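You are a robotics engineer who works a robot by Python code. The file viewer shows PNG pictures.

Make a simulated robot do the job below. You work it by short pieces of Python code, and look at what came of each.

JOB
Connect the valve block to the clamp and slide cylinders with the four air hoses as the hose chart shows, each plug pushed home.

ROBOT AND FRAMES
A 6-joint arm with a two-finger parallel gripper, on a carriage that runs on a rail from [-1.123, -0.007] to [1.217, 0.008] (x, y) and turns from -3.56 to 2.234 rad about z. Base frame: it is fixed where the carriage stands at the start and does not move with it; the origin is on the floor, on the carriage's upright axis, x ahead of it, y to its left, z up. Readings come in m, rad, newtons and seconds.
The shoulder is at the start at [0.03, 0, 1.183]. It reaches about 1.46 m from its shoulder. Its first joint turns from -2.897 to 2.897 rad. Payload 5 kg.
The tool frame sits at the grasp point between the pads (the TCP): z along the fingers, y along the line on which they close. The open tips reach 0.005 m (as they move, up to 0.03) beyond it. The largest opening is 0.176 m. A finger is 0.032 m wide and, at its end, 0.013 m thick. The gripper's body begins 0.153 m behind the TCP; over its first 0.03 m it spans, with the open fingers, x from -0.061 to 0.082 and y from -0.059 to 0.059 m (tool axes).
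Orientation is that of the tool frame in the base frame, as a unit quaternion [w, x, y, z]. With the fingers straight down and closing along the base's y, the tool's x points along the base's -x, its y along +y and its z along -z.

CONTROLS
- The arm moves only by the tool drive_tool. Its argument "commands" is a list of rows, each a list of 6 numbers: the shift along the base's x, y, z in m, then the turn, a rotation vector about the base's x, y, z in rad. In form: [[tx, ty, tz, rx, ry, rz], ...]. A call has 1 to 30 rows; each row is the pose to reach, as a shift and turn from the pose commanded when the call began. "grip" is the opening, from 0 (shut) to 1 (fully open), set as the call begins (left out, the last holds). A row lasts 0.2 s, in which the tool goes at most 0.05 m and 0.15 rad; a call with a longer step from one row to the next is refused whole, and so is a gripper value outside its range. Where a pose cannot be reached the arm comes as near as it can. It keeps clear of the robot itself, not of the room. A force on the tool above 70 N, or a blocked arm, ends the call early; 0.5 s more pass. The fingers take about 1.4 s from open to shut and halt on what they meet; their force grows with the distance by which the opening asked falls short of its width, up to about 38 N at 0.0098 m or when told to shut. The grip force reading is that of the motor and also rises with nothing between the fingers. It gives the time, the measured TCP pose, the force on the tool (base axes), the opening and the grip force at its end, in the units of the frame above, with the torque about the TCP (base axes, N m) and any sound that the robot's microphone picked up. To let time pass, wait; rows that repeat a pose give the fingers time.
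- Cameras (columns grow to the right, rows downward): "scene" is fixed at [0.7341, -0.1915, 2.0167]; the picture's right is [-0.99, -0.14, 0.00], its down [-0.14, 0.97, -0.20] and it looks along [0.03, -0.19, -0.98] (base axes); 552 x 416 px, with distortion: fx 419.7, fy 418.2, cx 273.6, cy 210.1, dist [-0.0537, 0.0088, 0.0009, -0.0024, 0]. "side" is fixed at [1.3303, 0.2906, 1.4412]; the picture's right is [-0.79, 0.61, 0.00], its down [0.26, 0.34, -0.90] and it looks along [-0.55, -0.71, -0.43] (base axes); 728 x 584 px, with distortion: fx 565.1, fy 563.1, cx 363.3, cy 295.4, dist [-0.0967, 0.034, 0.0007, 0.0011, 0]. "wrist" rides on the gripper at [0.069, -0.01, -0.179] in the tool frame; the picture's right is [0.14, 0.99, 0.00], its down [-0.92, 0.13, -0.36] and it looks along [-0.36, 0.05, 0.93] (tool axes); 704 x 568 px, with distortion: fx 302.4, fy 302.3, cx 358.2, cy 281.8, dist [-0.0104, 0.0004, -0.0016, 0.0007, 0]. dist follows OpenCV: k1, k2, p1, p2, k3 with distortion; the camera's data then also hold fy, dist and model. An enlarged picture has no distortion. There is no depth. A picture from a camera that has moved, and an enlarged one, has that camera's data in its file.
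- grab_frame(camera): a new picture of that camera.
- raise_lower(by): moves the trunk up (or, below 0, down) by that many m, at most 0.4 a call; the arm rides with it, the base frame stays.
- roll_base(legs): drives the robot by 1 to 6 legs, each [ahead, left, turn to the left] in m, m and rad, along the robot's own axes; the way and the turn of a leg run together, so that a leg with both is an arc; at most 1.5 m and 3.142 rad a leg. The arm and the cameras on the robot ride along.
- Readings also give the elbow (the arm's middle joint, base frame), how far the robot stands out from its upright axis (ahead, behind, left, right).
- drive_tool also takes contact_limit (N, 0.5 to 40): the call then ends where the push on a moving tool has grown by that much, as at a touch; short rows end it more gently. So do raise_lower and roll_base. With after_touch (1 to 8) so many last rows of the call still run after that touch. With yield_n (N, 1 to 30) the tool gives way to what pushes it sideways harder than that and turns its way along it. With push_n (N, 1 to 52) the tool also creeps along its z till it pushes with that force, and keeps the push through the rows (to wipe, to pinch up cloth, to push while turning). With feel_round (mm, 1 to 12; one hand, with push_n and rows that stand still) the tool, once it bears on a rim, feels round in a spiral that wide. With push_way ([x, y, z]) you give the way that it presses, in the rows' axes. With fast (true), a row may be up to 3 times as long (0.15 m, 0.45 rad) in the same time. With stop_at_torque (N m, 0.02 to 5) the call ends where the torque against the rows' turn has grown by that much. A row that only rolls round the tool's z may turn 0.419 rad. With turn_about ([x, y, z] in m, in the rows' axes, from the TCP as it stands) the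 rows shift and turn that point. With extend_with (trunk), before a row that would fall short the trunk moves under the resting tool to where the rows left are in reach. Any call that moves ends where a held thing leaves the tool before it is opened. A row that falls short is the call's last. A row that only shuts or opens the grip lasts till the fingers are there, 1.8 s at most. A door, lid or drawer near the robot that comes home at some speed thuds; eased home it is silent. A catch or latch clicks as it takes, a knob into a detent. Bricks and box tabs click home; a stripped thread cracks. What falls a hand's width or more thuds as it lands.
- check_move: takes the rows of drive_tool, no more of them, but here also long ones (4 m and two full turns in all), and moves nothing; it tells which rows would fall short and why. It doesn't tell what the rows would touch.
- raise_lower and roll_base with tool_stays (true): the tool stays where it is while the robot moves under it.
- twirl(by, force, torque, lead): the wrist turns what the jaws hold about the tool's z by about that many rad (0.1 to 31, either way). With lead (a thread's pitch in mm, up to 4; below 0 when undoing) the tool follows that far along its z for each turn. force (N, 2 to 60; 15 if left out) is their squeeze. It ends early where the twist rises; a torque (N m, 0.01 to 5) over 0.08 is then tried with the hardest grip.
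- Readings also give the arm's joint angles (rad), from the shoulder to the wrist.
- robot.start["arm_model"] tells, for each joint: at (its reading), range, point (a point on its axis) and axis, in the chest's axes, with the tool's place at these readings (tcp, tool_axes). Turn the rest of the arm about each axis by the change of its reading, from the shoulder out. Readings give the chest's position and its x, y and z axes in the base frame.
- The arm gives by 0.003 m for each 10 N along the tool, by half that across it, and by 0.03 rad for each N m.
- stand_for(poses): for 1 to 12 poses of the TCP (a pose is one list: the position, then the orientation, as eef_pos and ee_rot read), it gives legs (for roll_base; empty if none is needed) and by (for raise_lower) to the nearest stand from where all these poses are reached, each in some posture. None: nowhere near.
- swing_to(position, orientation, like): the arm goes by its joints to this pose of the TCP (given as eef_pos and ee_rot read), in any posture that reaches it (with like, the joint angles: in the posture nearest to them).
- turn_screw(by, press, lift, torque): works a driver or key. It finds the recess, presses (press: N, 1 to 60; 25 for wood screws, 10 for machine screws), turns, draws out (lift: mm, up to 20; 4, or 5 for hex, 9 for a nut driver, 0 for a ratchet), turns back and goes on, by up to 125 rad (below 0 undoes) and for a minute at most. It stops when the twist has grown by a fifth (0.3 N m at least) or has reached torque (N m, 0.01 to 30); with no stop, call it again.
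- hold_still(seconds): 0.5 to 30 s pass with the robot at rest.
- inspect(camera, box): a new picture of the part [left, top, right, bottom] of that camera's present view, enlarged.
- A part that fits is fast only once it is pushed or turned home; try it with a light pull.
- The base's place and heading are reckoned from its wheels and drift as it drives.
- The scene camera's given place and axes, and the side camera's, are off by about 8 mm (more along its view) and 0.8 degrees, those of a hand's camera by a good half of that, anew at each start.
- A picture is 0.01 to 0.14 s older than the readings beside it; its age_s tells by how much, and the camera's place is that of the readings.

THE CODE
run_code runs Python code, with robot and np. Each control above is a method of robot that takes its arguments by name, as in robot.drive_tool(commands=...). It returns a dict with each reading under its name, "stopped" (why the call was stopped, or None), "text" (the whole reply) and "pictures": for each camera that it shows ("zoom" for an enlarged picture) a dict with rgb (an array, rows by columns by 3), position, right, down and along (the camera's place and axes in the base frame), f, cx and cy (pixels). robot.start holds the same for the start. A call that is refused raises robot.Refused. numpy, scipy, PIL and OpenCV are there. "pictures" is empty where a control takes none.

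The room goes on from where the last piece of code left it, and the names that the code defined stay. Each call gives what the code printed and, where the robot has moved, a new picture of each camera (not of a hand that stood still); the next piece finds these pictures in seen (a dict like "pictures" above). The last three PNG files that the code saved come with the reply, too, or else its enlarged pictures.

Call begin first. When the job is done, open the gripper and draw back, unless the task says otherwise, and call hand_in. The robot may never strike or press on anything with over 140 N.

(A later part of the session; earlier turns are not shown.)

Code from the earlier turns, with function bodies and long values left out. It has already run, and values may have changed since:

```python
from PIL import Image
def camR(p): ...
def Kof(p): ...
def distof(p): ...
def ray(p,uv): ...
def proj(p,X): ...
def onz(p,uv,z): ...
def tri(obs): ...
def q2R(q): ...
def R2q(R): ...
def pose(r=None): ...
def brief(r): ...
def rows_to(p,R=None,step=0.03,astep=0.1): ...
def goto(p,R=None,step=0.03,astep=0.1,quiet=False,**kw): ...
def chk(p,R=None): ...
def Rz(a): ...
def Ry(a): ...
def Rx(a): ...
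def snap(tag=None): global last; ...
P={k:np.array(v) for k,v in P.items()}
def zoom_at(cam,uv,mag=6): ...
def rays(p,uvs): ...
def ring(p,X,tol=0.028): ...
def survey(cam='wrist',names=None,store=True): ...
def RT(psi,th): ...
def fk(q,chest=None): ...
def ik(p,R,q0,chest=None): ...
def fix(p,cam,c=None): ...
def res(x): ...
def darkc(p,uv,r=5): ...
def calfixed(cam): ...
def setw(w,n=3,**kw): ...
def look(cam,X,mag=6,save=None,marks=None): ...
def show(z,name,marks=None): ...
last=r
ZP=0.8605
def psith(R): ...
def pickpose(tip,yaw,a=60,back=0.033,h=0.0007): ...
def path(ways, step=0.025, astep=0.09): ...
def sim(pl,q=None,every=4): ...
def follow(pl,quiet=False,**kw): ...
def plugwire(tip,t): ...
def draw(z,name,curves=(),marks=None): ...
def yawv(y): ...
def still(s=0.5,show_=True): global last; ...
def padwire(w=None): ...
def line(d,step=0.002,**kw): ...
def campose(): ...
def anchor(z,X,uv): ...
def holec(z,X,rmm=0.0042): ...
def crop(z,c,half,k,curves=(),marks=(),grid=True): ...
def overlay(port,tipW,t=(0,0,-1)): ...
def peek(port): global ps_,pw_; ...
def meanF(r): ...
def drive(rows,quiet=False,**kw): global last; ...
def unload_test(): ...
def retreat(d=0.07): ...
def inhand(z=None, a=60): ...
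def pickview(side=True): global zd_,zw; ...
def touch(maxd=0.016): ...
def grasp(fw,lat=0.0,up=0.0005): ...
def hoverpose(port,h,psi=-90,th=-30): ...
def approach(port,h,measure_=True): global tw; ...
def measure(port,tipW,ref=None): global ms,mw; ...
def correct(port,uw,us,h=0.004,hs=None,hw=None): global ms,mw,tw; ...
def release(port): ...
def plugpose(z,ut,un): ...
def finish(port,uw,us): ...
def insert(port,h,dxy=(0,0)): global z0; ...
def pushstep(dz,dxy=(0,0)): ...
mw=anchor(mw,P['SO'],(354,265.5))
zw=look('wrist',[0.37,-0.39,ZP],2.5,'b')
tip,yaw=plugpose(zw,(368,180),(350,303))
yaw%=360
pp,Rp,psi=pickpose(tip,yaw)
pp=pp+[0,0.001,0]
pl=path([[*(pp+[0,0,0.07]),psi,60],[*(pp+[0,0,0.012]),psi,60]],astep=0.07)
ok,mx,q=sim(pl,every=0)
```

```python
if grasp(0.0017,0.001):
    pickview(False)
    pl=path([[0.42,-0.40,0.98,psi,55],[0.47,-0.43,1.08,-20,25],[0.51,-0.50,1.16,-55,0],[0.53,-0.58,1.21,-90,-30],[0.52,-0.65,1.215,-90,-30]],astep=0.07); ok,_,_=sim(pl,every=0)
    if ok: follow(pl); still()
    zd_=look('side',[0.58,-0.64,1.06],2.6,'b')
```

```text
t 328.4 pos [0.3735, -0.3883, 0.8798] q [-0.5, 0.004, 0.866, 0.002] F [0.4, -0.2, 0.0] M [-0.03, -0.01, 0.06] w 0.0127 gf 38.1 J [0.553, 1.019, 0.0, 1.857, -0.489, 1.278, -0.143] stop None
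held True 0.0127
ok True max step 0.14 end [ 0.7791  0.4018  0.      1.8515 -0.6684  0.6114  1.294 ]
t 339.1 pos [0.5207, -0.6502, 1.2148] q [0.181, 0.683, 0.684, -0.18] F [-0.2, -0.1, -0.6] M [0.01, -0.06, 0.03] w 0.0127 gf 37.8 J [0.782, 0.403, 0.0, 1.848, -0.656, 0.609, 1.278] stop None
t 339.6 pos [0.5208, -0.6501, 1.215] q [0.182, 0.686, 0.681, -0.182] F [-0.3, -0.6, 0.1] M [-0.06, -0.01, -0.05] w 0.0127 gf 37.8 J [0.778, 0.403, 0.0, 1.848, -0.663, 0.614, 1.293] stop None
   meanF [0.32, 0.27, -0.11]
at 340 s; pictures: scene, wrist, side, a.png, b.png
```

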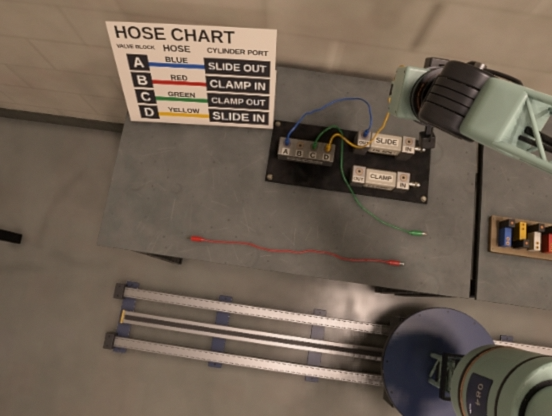

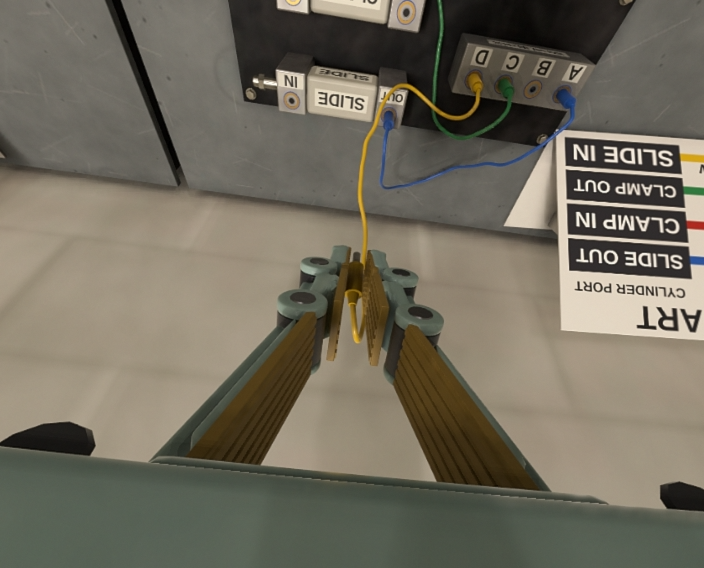

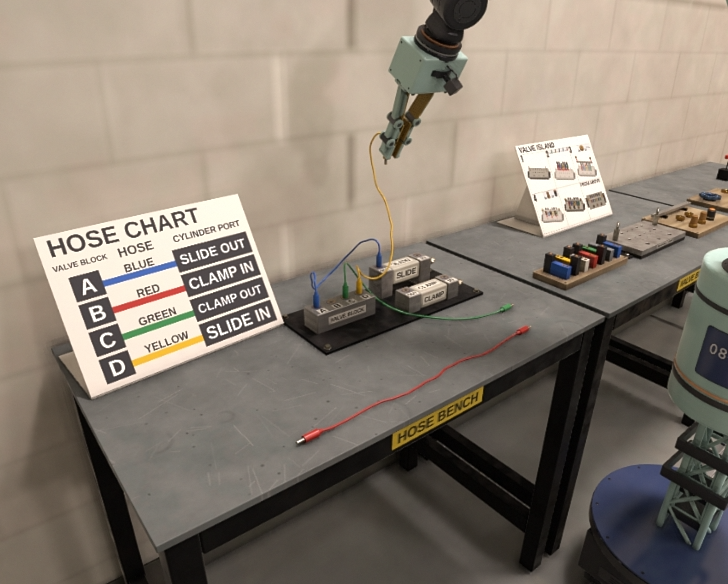

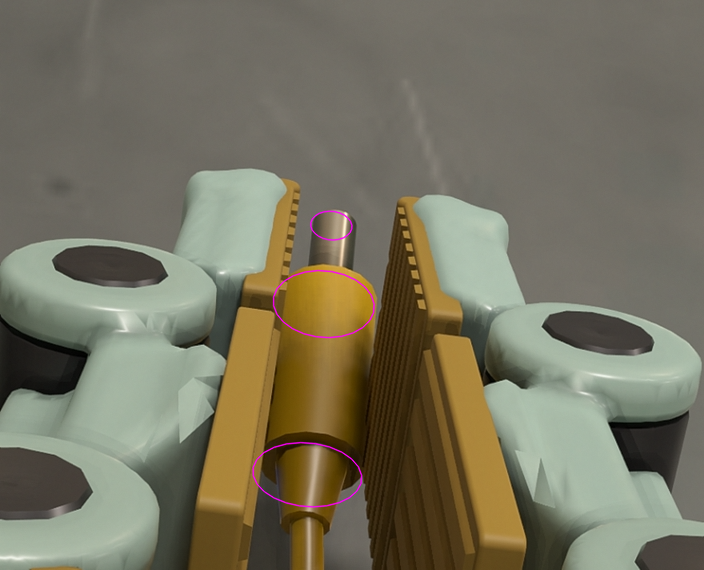

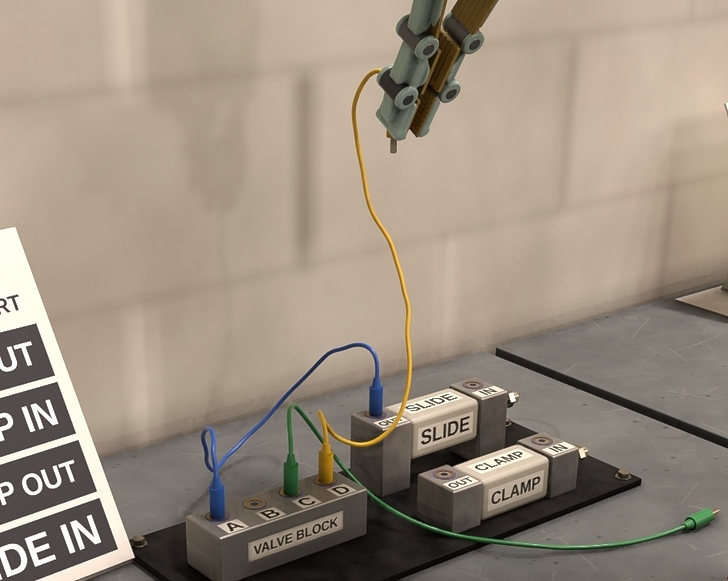

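```python
pl=path([[0.59,-0.65,1.265,-90,-30],[0.59,-0.72,1.25,-90,-30]],step=0.01); ok,_,_=sim(pl,every=0)
if ok: follow(pl,contact_limit=3); still()
zd_=look('side',[0.58,-0.66,1.08],2.4,'b')
```

```text
ok True max step 0.02 end [ 0.7799  0.5093  0.      1.5747 -0.5483  0.7503  1.1394]
t 346.4 pos [0.5884, -0.7207, 1.2509] q [0.184, 0.682, 0.684, -0.183] F [-0.8, 1.1, 0.4] M [-0.02, 0.0, 0.0] w 0.0127 gf 38.2 J [0.782, 0.51, 0.0, 1.58, -0.552, 0.745, 1.14] stop None
t 347.0 pos [0.5885, -0.7206, 1.2506] q [0.184, 0.682, 0.684, -0.184] F [-0.2, 0.1, -0.4] M [-0.03, 0.01, -0.02] w 0.0127 gf 37.3 J [0.782, 0.508, 0.0, 1.58, -0.555, 0.744, 1.141] stop None
   meanF [0.31, 0.22, -0.29]
at 347 s; pictures: scene, wrist, side, b.png
```

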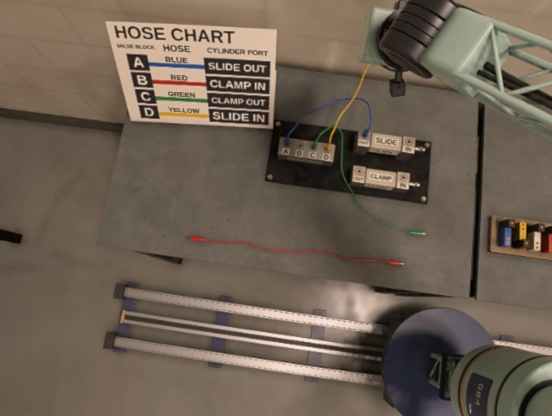

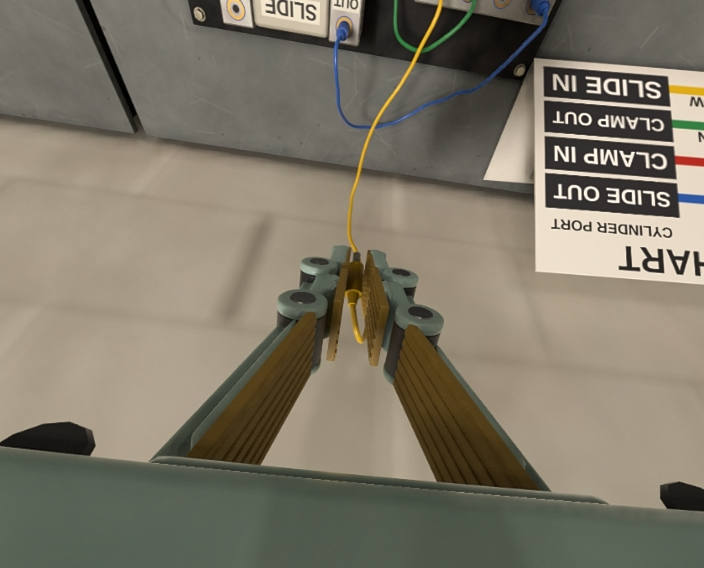

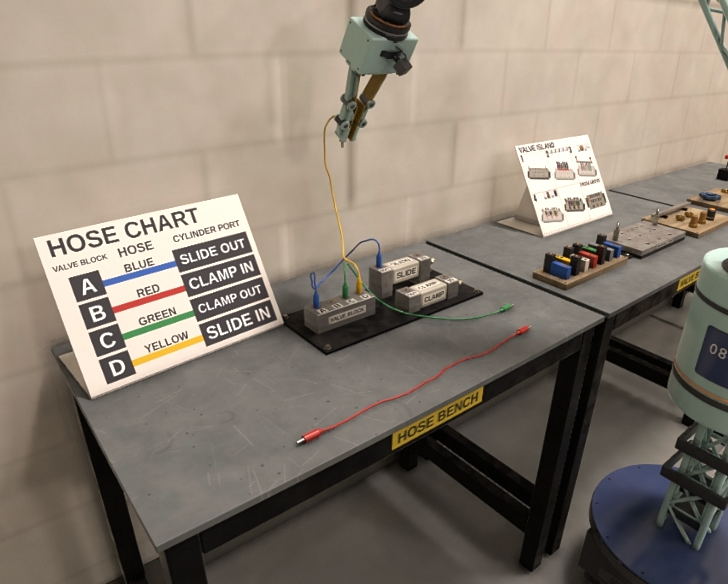

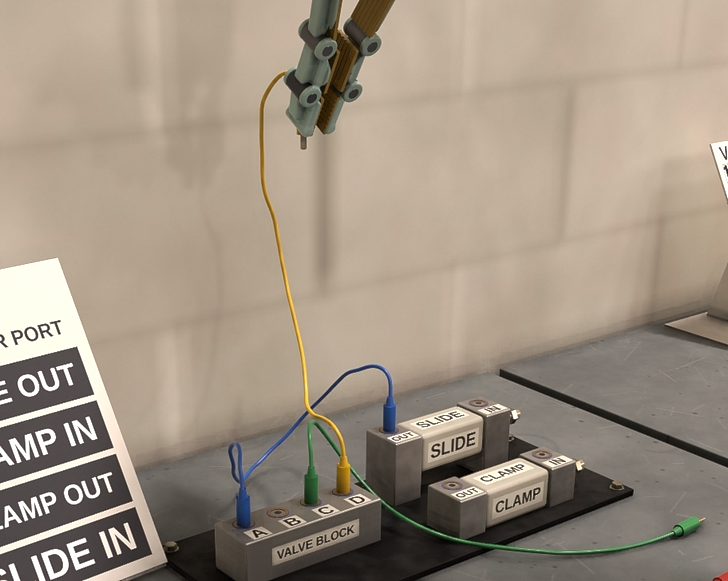

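```python
ph=hoverpose('SI',0.04)
pl=path([[0.53,-0.745,1.18,-90,-30],[0.43,-0.735,1.07,-90,-30],[ph[0],ph[1]-0.02,1.03,-90,-30],[*ph,-90,-30]],step=0.02); ok,_,_=sim(pl,every=0)
if ok: follow(pl); still()
zd_=look('side',[0.55,-0.66,0.96],3.2,'b'); zw=look('wrist',P['SI'],3,'a')
```

```text
ok True max step 0.1 end [ 0.8818  0.5551  0.      2.1618 -1.5543  0.3235  2.173 ]
t 351.4 pos [0.423, -0.6416, 1.0137] q [0.181, 0.682, 0.685, -0.182] F [0.4, -0.4, 0.3] M [-0.02, 0.0, 0.01] w 0.0127 gf 38.0 J [0.883, 0.559, 0.0, 2.157, -1.538, 0.321, 2.152] stop None
t 351.9 pos [0.423, -0.6418, 1.0139] q [0.18, 0.683, 0.684, -0.181] F [0.2, -0.8, -0.6] M [0.01, 0.0, 0.0] w 0.0127 gf 37.6 J [0.885, 0.559, 0.0, 2.155, -1.532, 0.318, 2.145] stop None
   meanF [0.02, -0.15, 0.43]
at 352 s; pictures: scene, wrist, side, b.png, a.png
```

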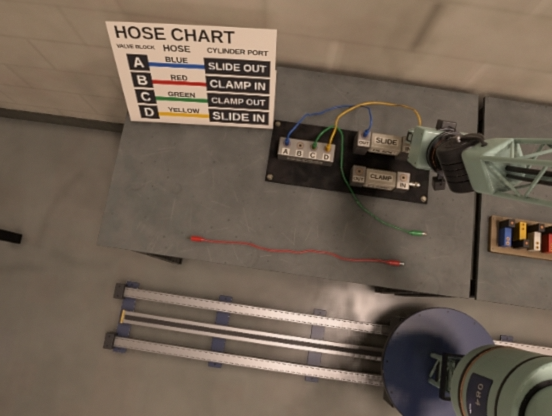

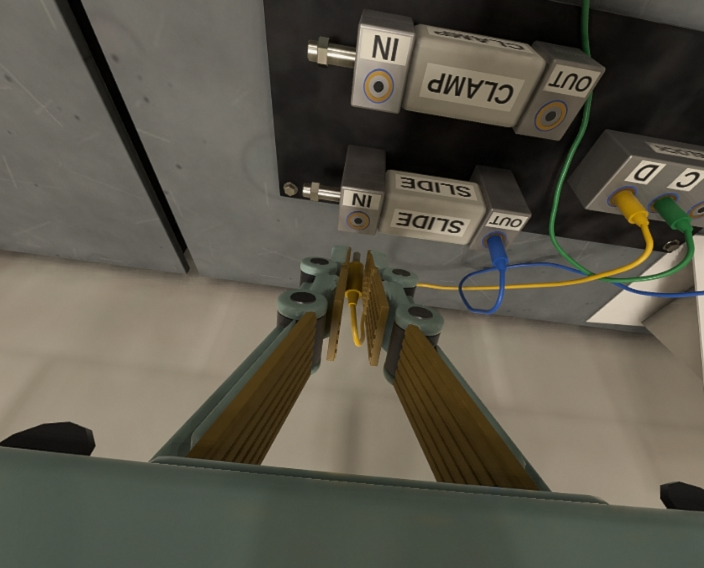

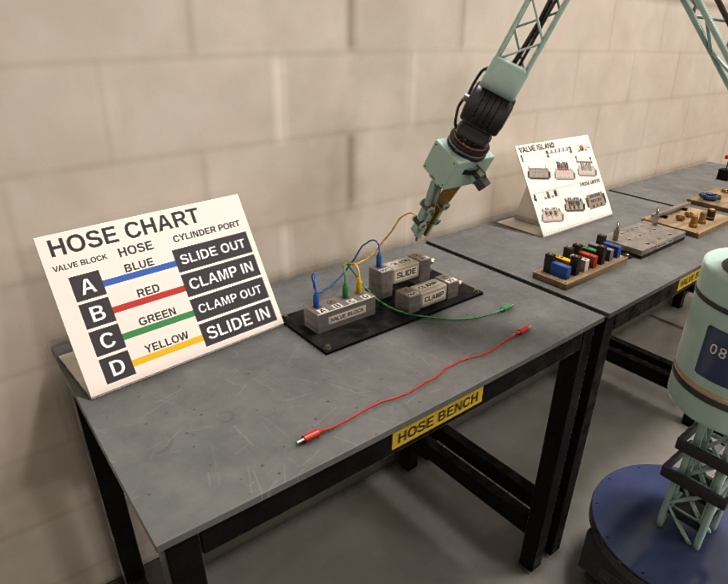

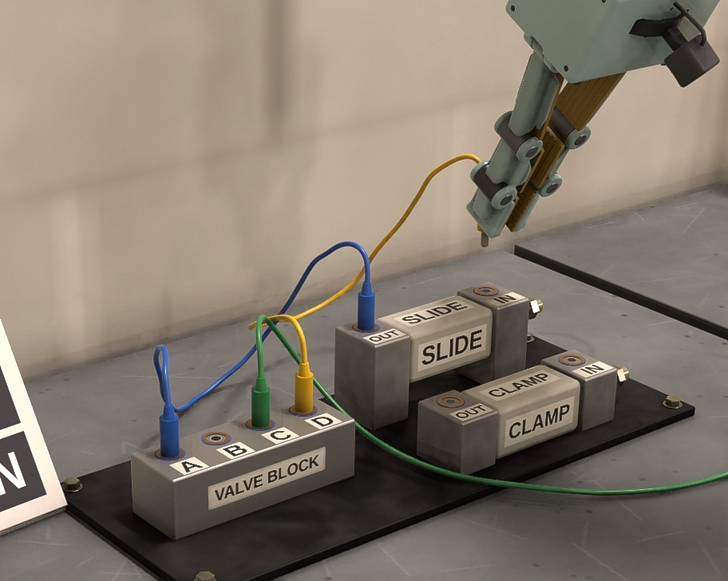

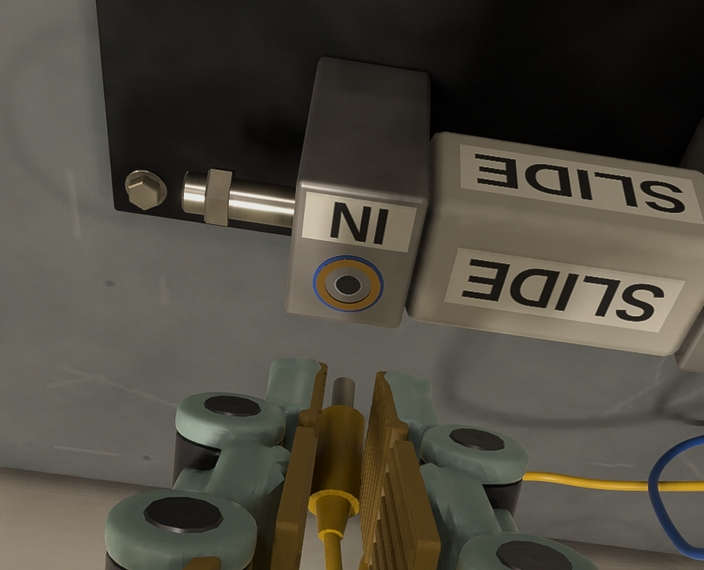

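```python
approach('SI',0.013)
```

```text
t 353.9 pos [0.4217, -0.6404, 0.9893] q [0.184, 0.681, 0.685, -0.183] F [0.3, 0.1, -0.8] M [0.03, -0.02, 0.03] w 0.0127 gf 37.3 J [0.88, 0.593, 0.0, 2.175, -1.709, 0.326, 2.334] stop None
   meanF [-0.18, 0.01, -0.02]
hole px off [-1.5288  2.6034]
[0.0011 0.0001 0.0144]
at 354 s; pictures: scene, wrist, side, a.png, b.png
```

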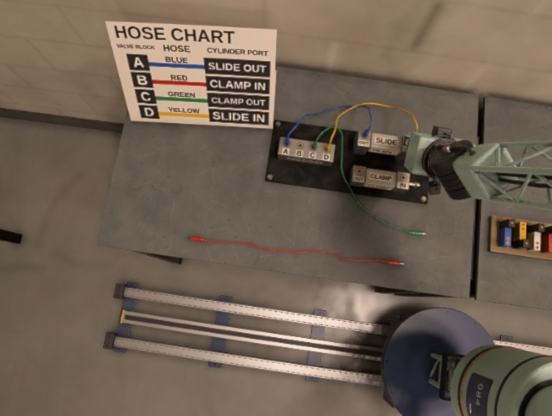

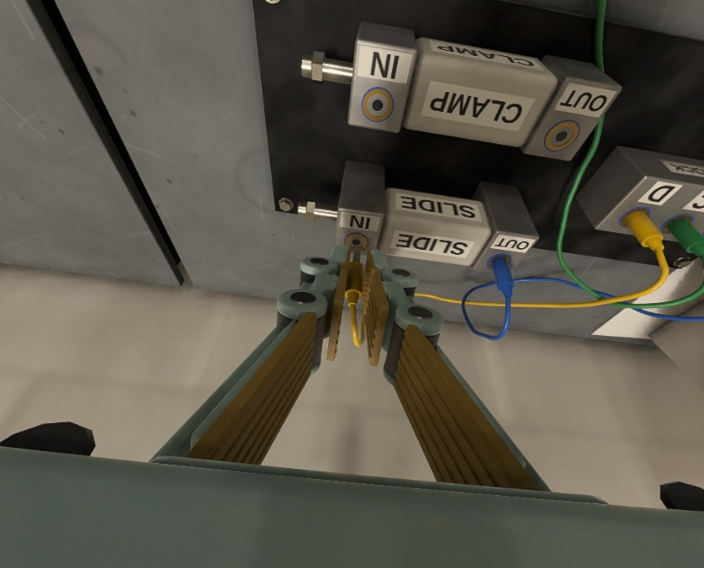

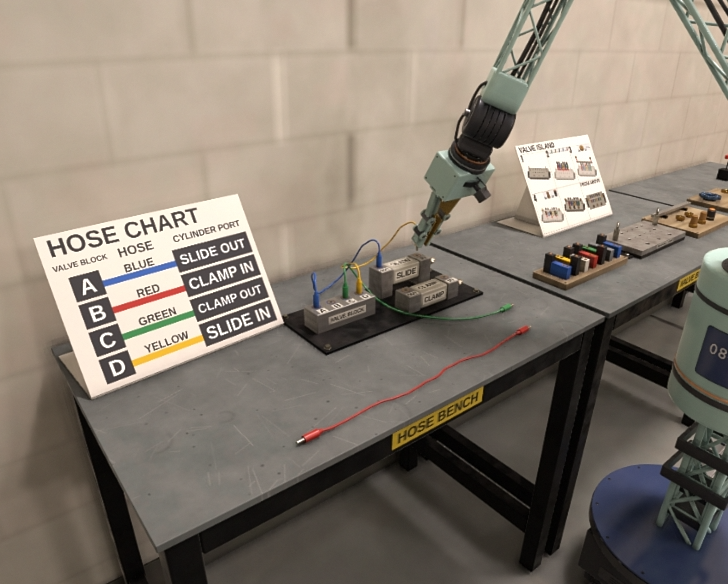

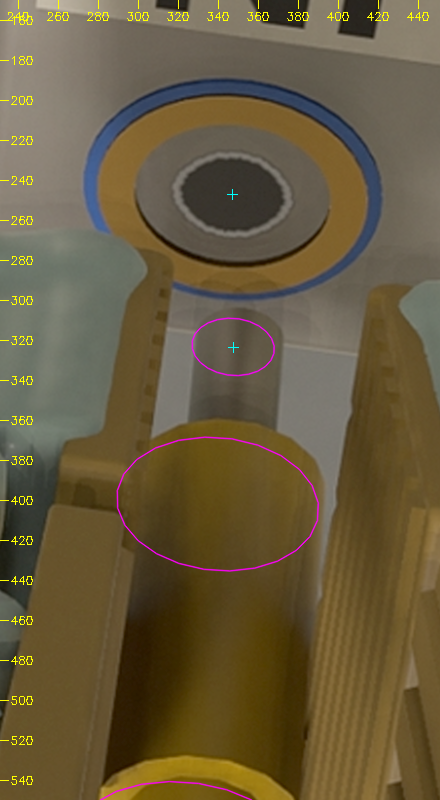

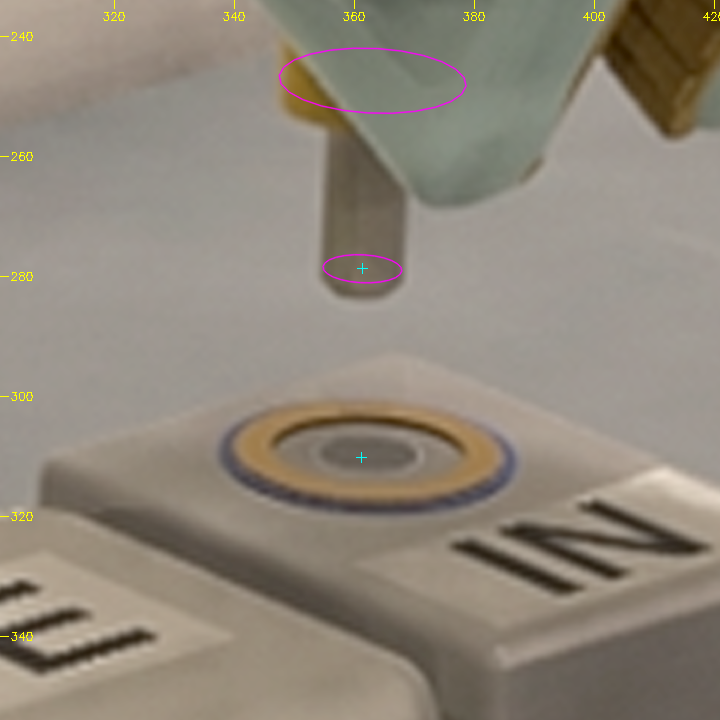

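```python
correct('SI',(350.5,317.5),(361.3,281.2),0.0045,hs=(362.3,309.5))
```

```text
off [ 0.0014 -0.0001  0.0131] [0.0, 0.0]
hole px off [ -8.2866 -15.6148]
at 355 s; pictures: scene, wrist, side, a.png, b.png
```

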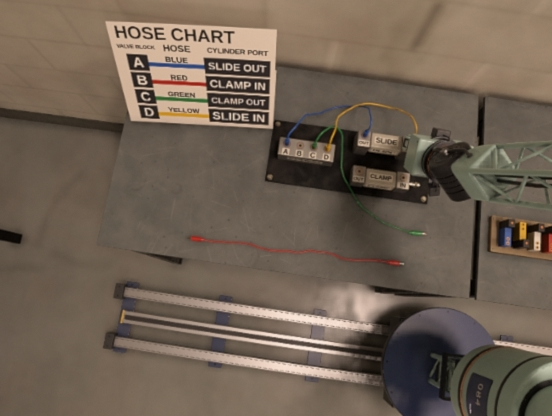

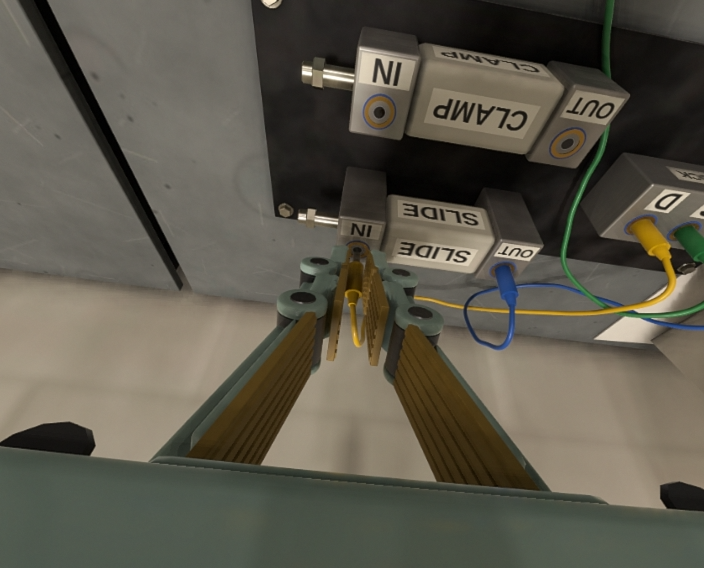

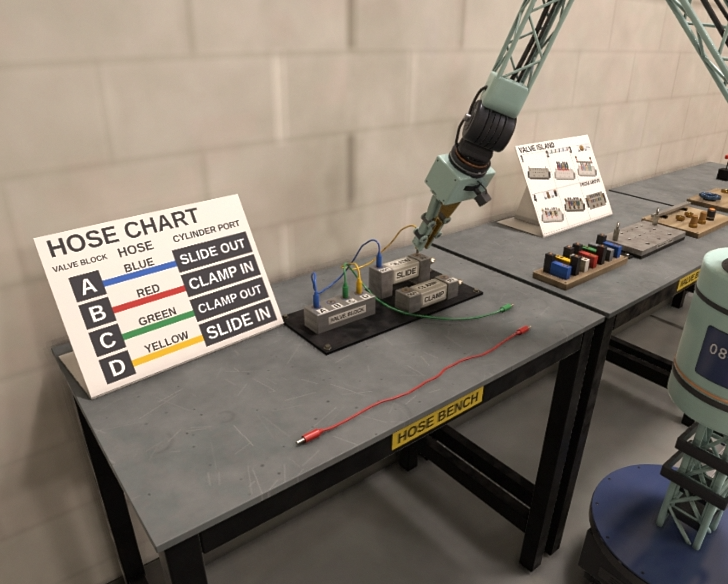

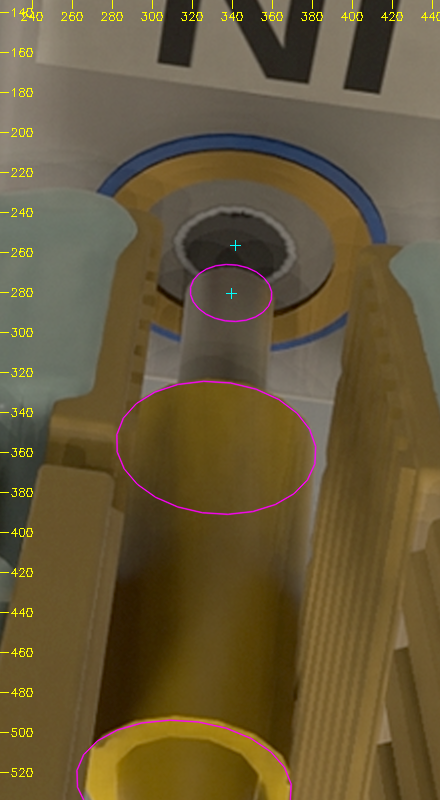

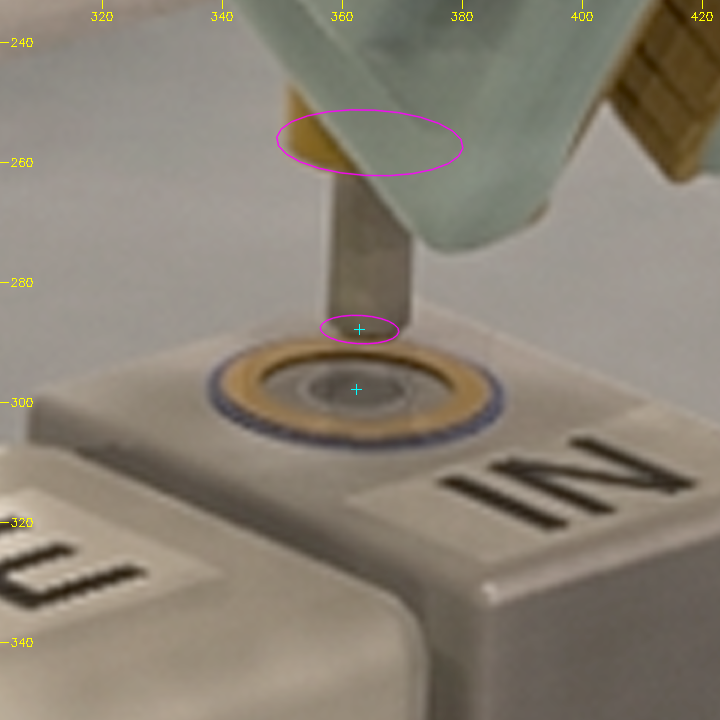

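```python
mw=anchor(mw,P['SI'],(341.7,258))
okSI=finish('SI',(338.5,281),(364.3,287.5))
```

```text
off [-0.0002  0.0006  0.0049] [0.0001, 0.0001]
first depth 5.0 [-0.36 -0.28  3.53]
   z 0.9694 F [-0.59 -0.45  2.75] w 0.0127
   z 0.9663 F [ 0.8  -0.2   4.15] w 0.0127
   z 0.9659 F [-0.08  1.01  6.98] w 0.0127
   z 0.9659 F [-1.16  0.15  6.62] w 0.0127
   z 0.9645 F [-0.47  1.28  9.23] w 0.0127
  >> ['heard: snap']
   z 0.9615 F [-0.92  0.14  8.57] w 0.0127
   z 0.961 F [-1.73  0.6   9.08] w 0.0127
   z 0.9617 F [-1.61  0.21 14.23] w 0.0127
   z 0.9616 F [-1.6   0.31 17.05] w 0.0127
snap True depth 14.7
at 368 s; pictures: scene, wrist, side, a.png, b.png
```

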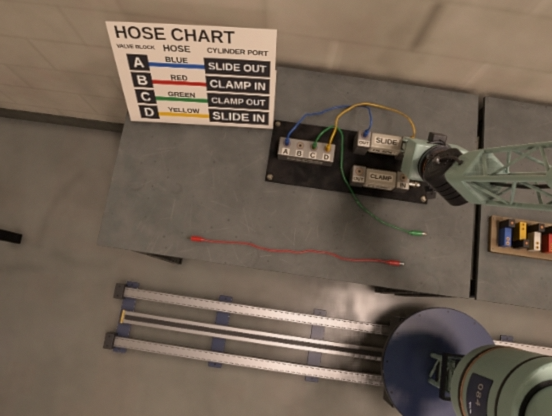

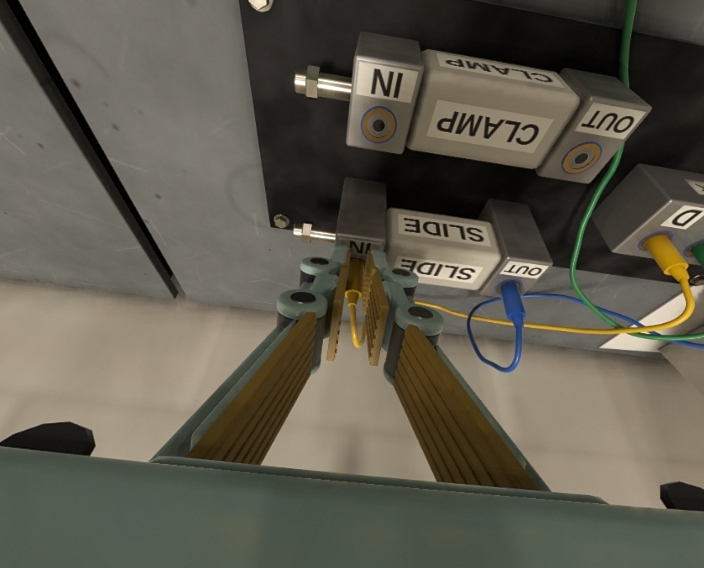

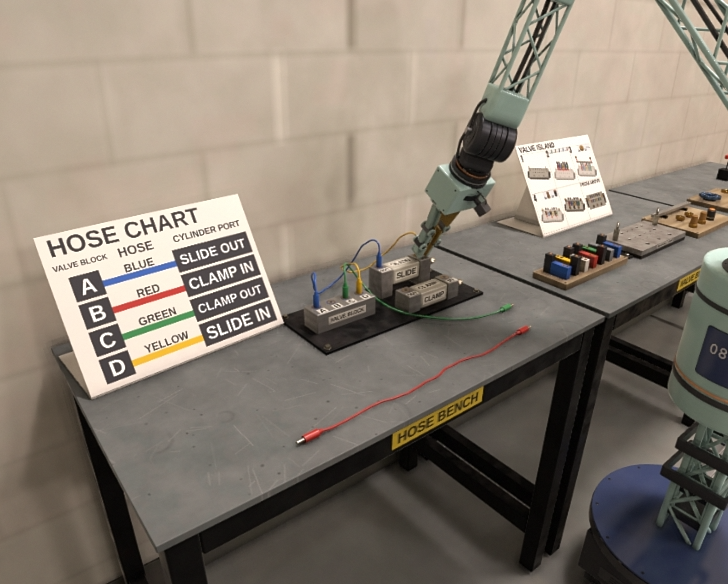

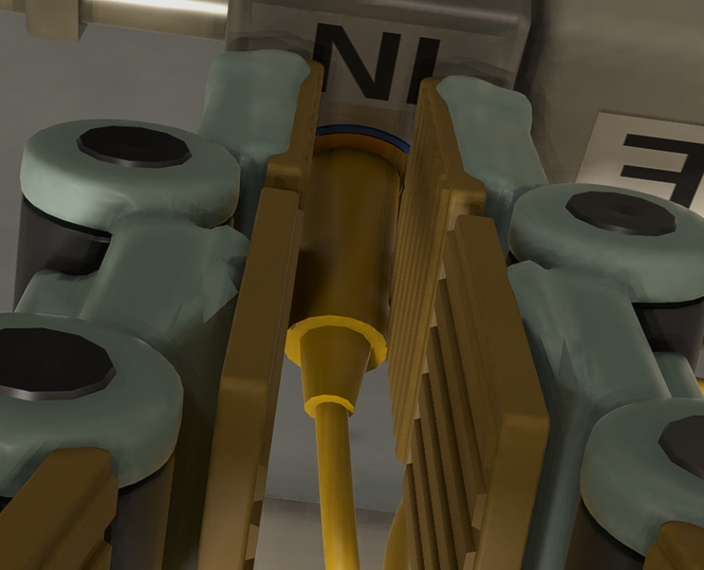

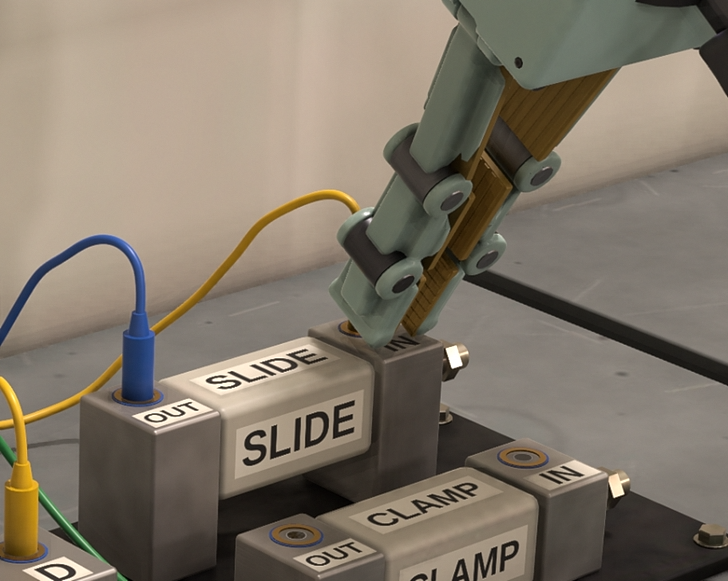

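```python
release('SI'); Image.open('b.png').save('c.png')
pl=path([[0.43,-0.52,1.08,-80,-20],[0.41,-0.45,1.05,-40,5],[0.38,-0.42,0.97,0,15]]); ok,_,_=sim(pl,every=0)
if ok: follow(pl,grip=0.07/0.176); still()
zw=look('wrist',[0.35,-0.43,ZP],3,'a'); zd_=look('side',[0.45,-0.48,ZP],4,'b')
```

```text
z 0.9618 F [-1.03 -0.67  7.77] w 0.0127
   z 0.9618 F [-0.02 -0.65  0.87] w 0.0127
   z 0.962 F [ 0.   -0.02 -1.67] w 0.0127
   z 0.9619 F [-0.29  0.15 -2.9 ] w 0.0127
pull [-0.29  0.15 -2.9 ]
   z 0.9623 F [ 0.56 -0.23 -0.23] w 0.0127
t 376.8 pos [0.4193, -0.5947, 1.0415] q [0.181, 0.683, 0.684, -0.183] F [-0.3, -0.4, -0.2] M [0.0, 0.0, 0.0] w 0.0223 gf 0.0 J [0.833, 0.487, 0.0, 2.225, -1.489, 0.346, 2.15] stop None
t 377.3 pos [0.4193, -0.5946, 1.0415] q [0.18, 0.683, 0.684, -0.183] F [0.5, 0.1, 0.9] M [0.0, -0.04, -0.02] w 0.0223 gf 0.0 J [0.833, 0.487, 0.0, 2.225, -1.485, 0.346, 2.149] stop None
   meanF [-0.02, -0.03, -0.13]
ok True max step 0.26 end [ 0.7667  0.5663  0.      2.1895 -0.323   0.601  -0.48  ]
t 382.2 pos [0.3793, -0.4193, 0.9686] q [-0.132, -0.001, 0.991, 0.0] F [-1.1, 0.2, 0.7] M [0.0, -0.03, -0.01] w 0.0703 gf 0.0 J [0.766, 0.567, 0.0, 2.187, -0.323, 0.604, -0.483] stop None
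t 382.7 pos [0.3795, -0.4196, 0.9688] q [-0.132, -0.001, 0.991, 0.0] F [-0.2, 0.1, -0.6] M [0.0, 0.01, 0.05] w 0.0703 gf 0.0 J [0.766, 0.567, 0.0, 2.187, -0.321, 0.604, -0.483] stop None
   meanF [0.17, -0.1, 0.19]
at 383 s; pictures: scene, wrist, side, c.png, a.png, b.png
```

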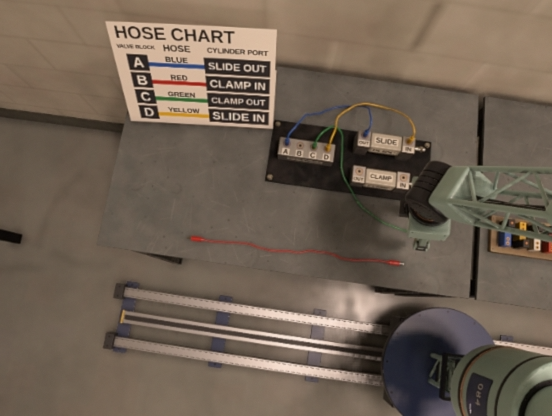

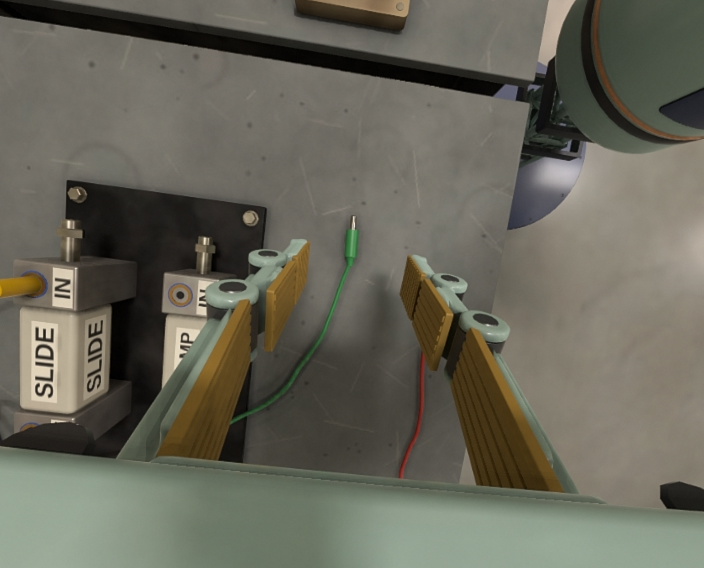

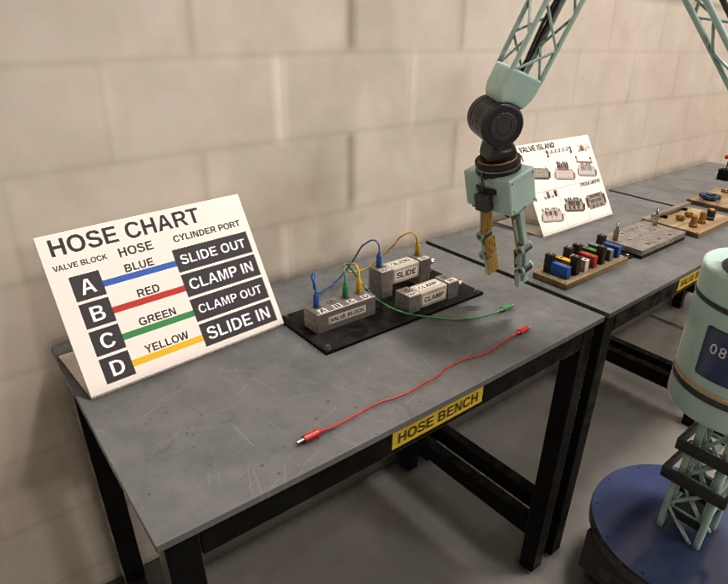

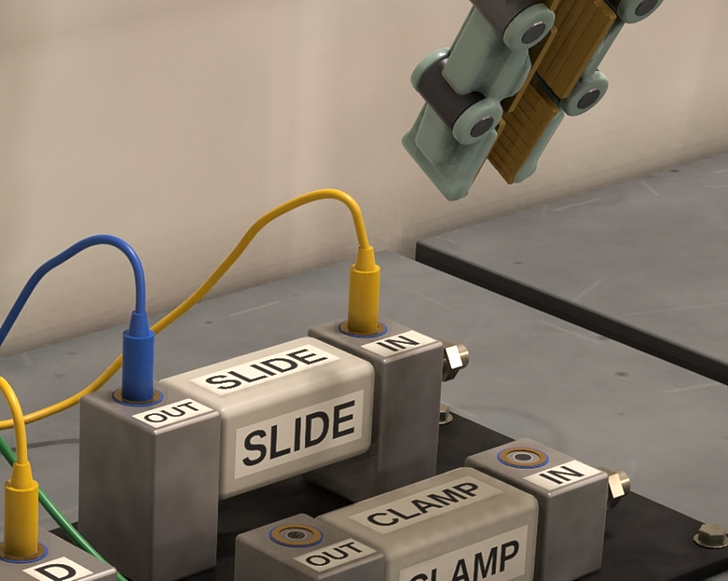

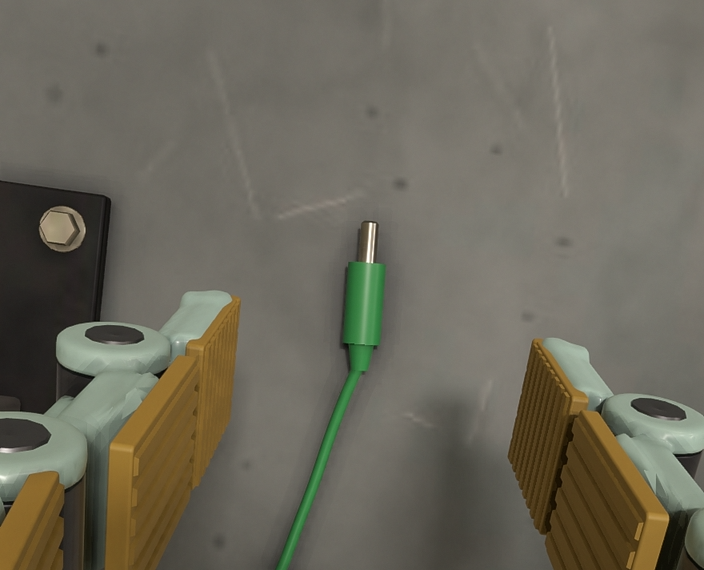

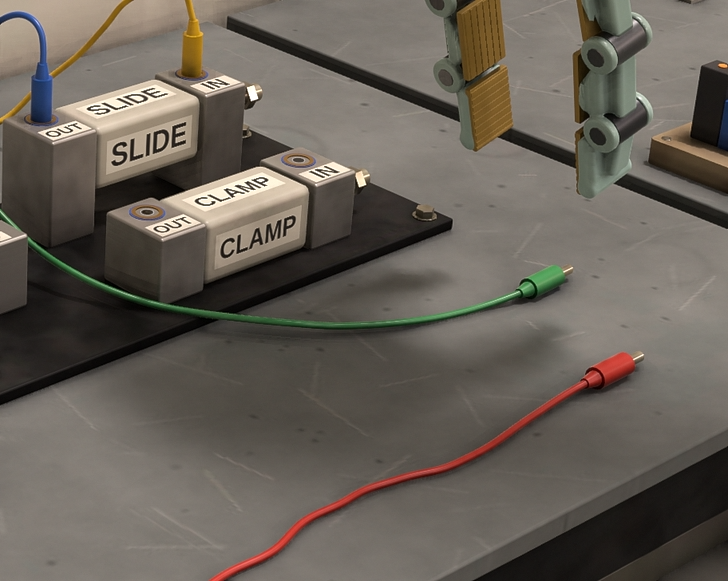

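```python
tip,yaw=plugpose(zw,(370,221),(358,371)); yaw%=360
pp,Rp,psi=pickpose(tip,yaw); pp=pp+[-0.001,0.0015,0]; print(pp,psi)
pl=path([[*(pp+[0,0,0.07]),psi,60],[*(pp+[0,0,0.012]),psi,60]],astep=0.07); ok,mx,q=sim(pl,every=0)
if ok and mx<0.6:
    follow(pl,grip=0.028/0.176); still()
    touch(0.02); pickview()
```

```text
tip [ 0.3285 -0.4267  0.8605] len 0.04972565694871324 yaw -176.9401593223661
[ 0.374  -0.4228  0.8811] 3.0598406776339004
ok True max step 0.07 end [ 0.5726  1.0049  0.      1.8433 -0.556   1.2916 -0.1774]
t 386.0 pos [0.3759, -0.423, 0.8931] q [-0.502, -0.021, 0.864, -0.011] F [-0.3, -0.4, 0.3] M [-0.06, 0.01, 0.04] w 0.0278 gf 0.0 J [0.574, 1.009, 0.0, 1.834, -0.552, 1.302, -0.18] stop None
t 386.5 pos [0.3762, -0.4233, 0.8932] q [-0.498, -0.021, 0.867, -0.012] F [-0.4, 0.5, 0.1] M [-0.03, 0.0, 0.01] w 0.0278 gf 0.0 J [0.574, 1.004, 0.0, 1.838, -0.552, 1.295, -0.182] stop None
   meanF [-0.1, -0.3, 0.25]
  >> ["stopped in row 17: the force on the tool changed by as much as was asked; the commanded pose now lies on the row's line, as far along as the tool got"]
touch True [0.3752, -0.4239, 0.8782] [-0.14  0.09  0.31]
at 391 s; pictures: scene, wrist, side, a.png, b.png
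```

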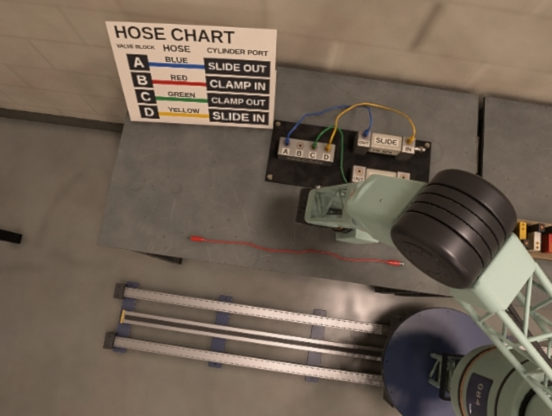

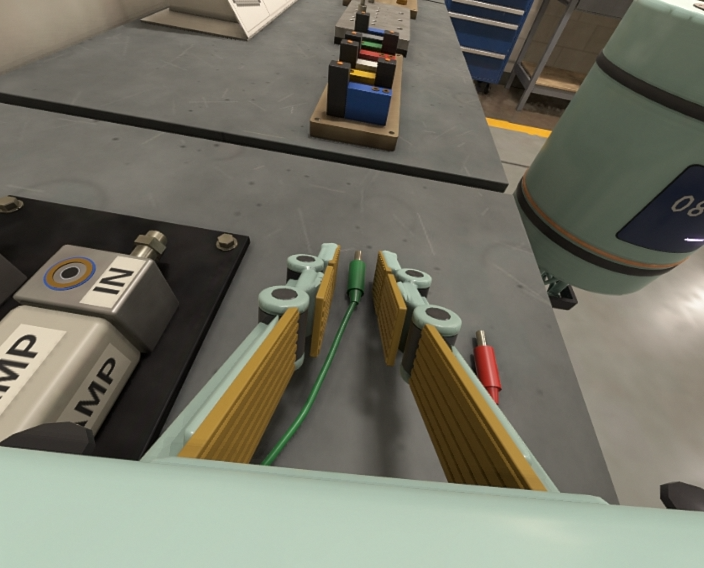

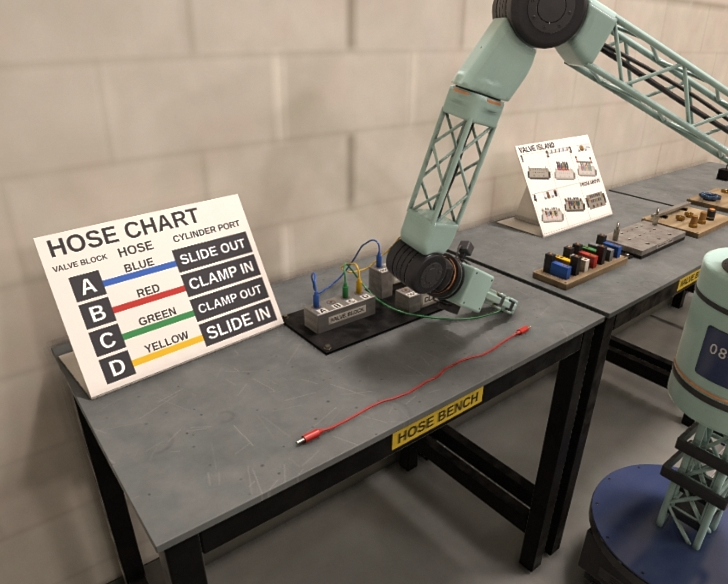

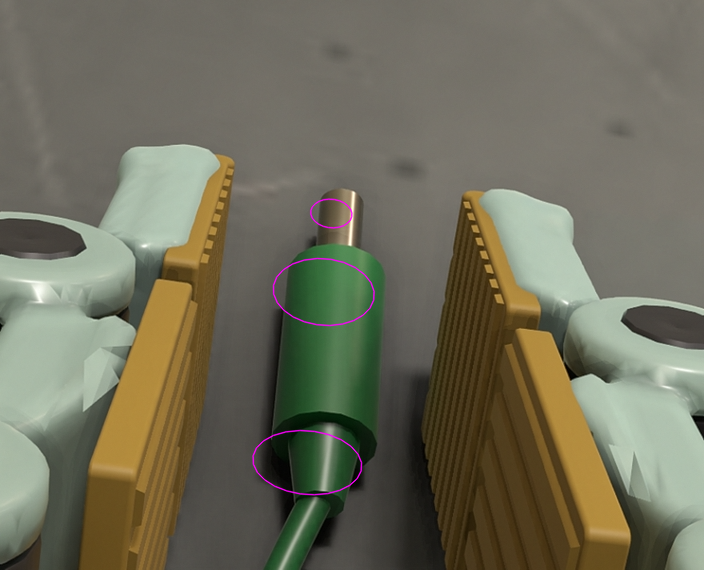

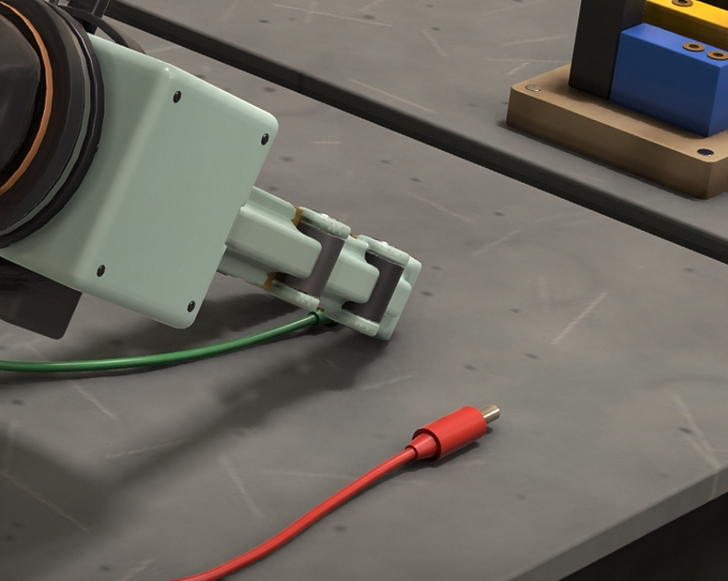

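```python
if grasp(0.0010,0.0012):
    pickview(False)
    pl=path([[0.41,-0.42,0.98,psi,55],[0.45,-0.44,1.06,-20,25],[0.48,-0.48,1.11,-55,0],[0.51,-0.54,1.13,-90,-30]],astep=0.07); ok,_,_=sim(pl,every=0)
    if ok: follow(pl); still()
    zd_=look('side',[0.58,-0.60,1.0],3,'b')
```

```text
t 392.5 pos [0.3741, -0.4214, 0.8796] q [-0.499, -0.022, 0.866, -0.012] F [0.4, -0.6, 0.9] M [-0.01, 0.02, 0.0] w 0.0124 gf 37.2 J [0.572, 1.025, 0.0, 1.834, -0.555, 1.279, -0.171] stop None
held True 0.0124
ok True max step 0.18 end [ 0.6614  0.3942  0.      2.1081 -0.9701  0.4986  1.747 ]
t 402.9 pos [0.5106, -0.5416, 1.1312] q [0.183, 0.682, 0.683, -0.185] F [-0.6, -0.6, -0.2] M [-0.05, 0.01, 0.02] w 0.0124 gf 37.5 J [0.66, 0.394, 0.0, 2.105, -0.969, 0.504, 1.744] stop None
t 403.4 pos [0.5105, -0.5414, 1.1309] q [0.183, 0.682, 0.683, -0.186] F [-0.1, -0.1, 0.0] M [-0.02, -0.02, 0.01] w 0.0124 gf 37.2 J [0.66, 0.394, 0.0, 2.107, -0.969, 0.503, 1.744] stop None
   meanF [-0.12, 0.23, -0.11]
at 403 s; pictures: scene, wrist, side, a.png, b.png
```

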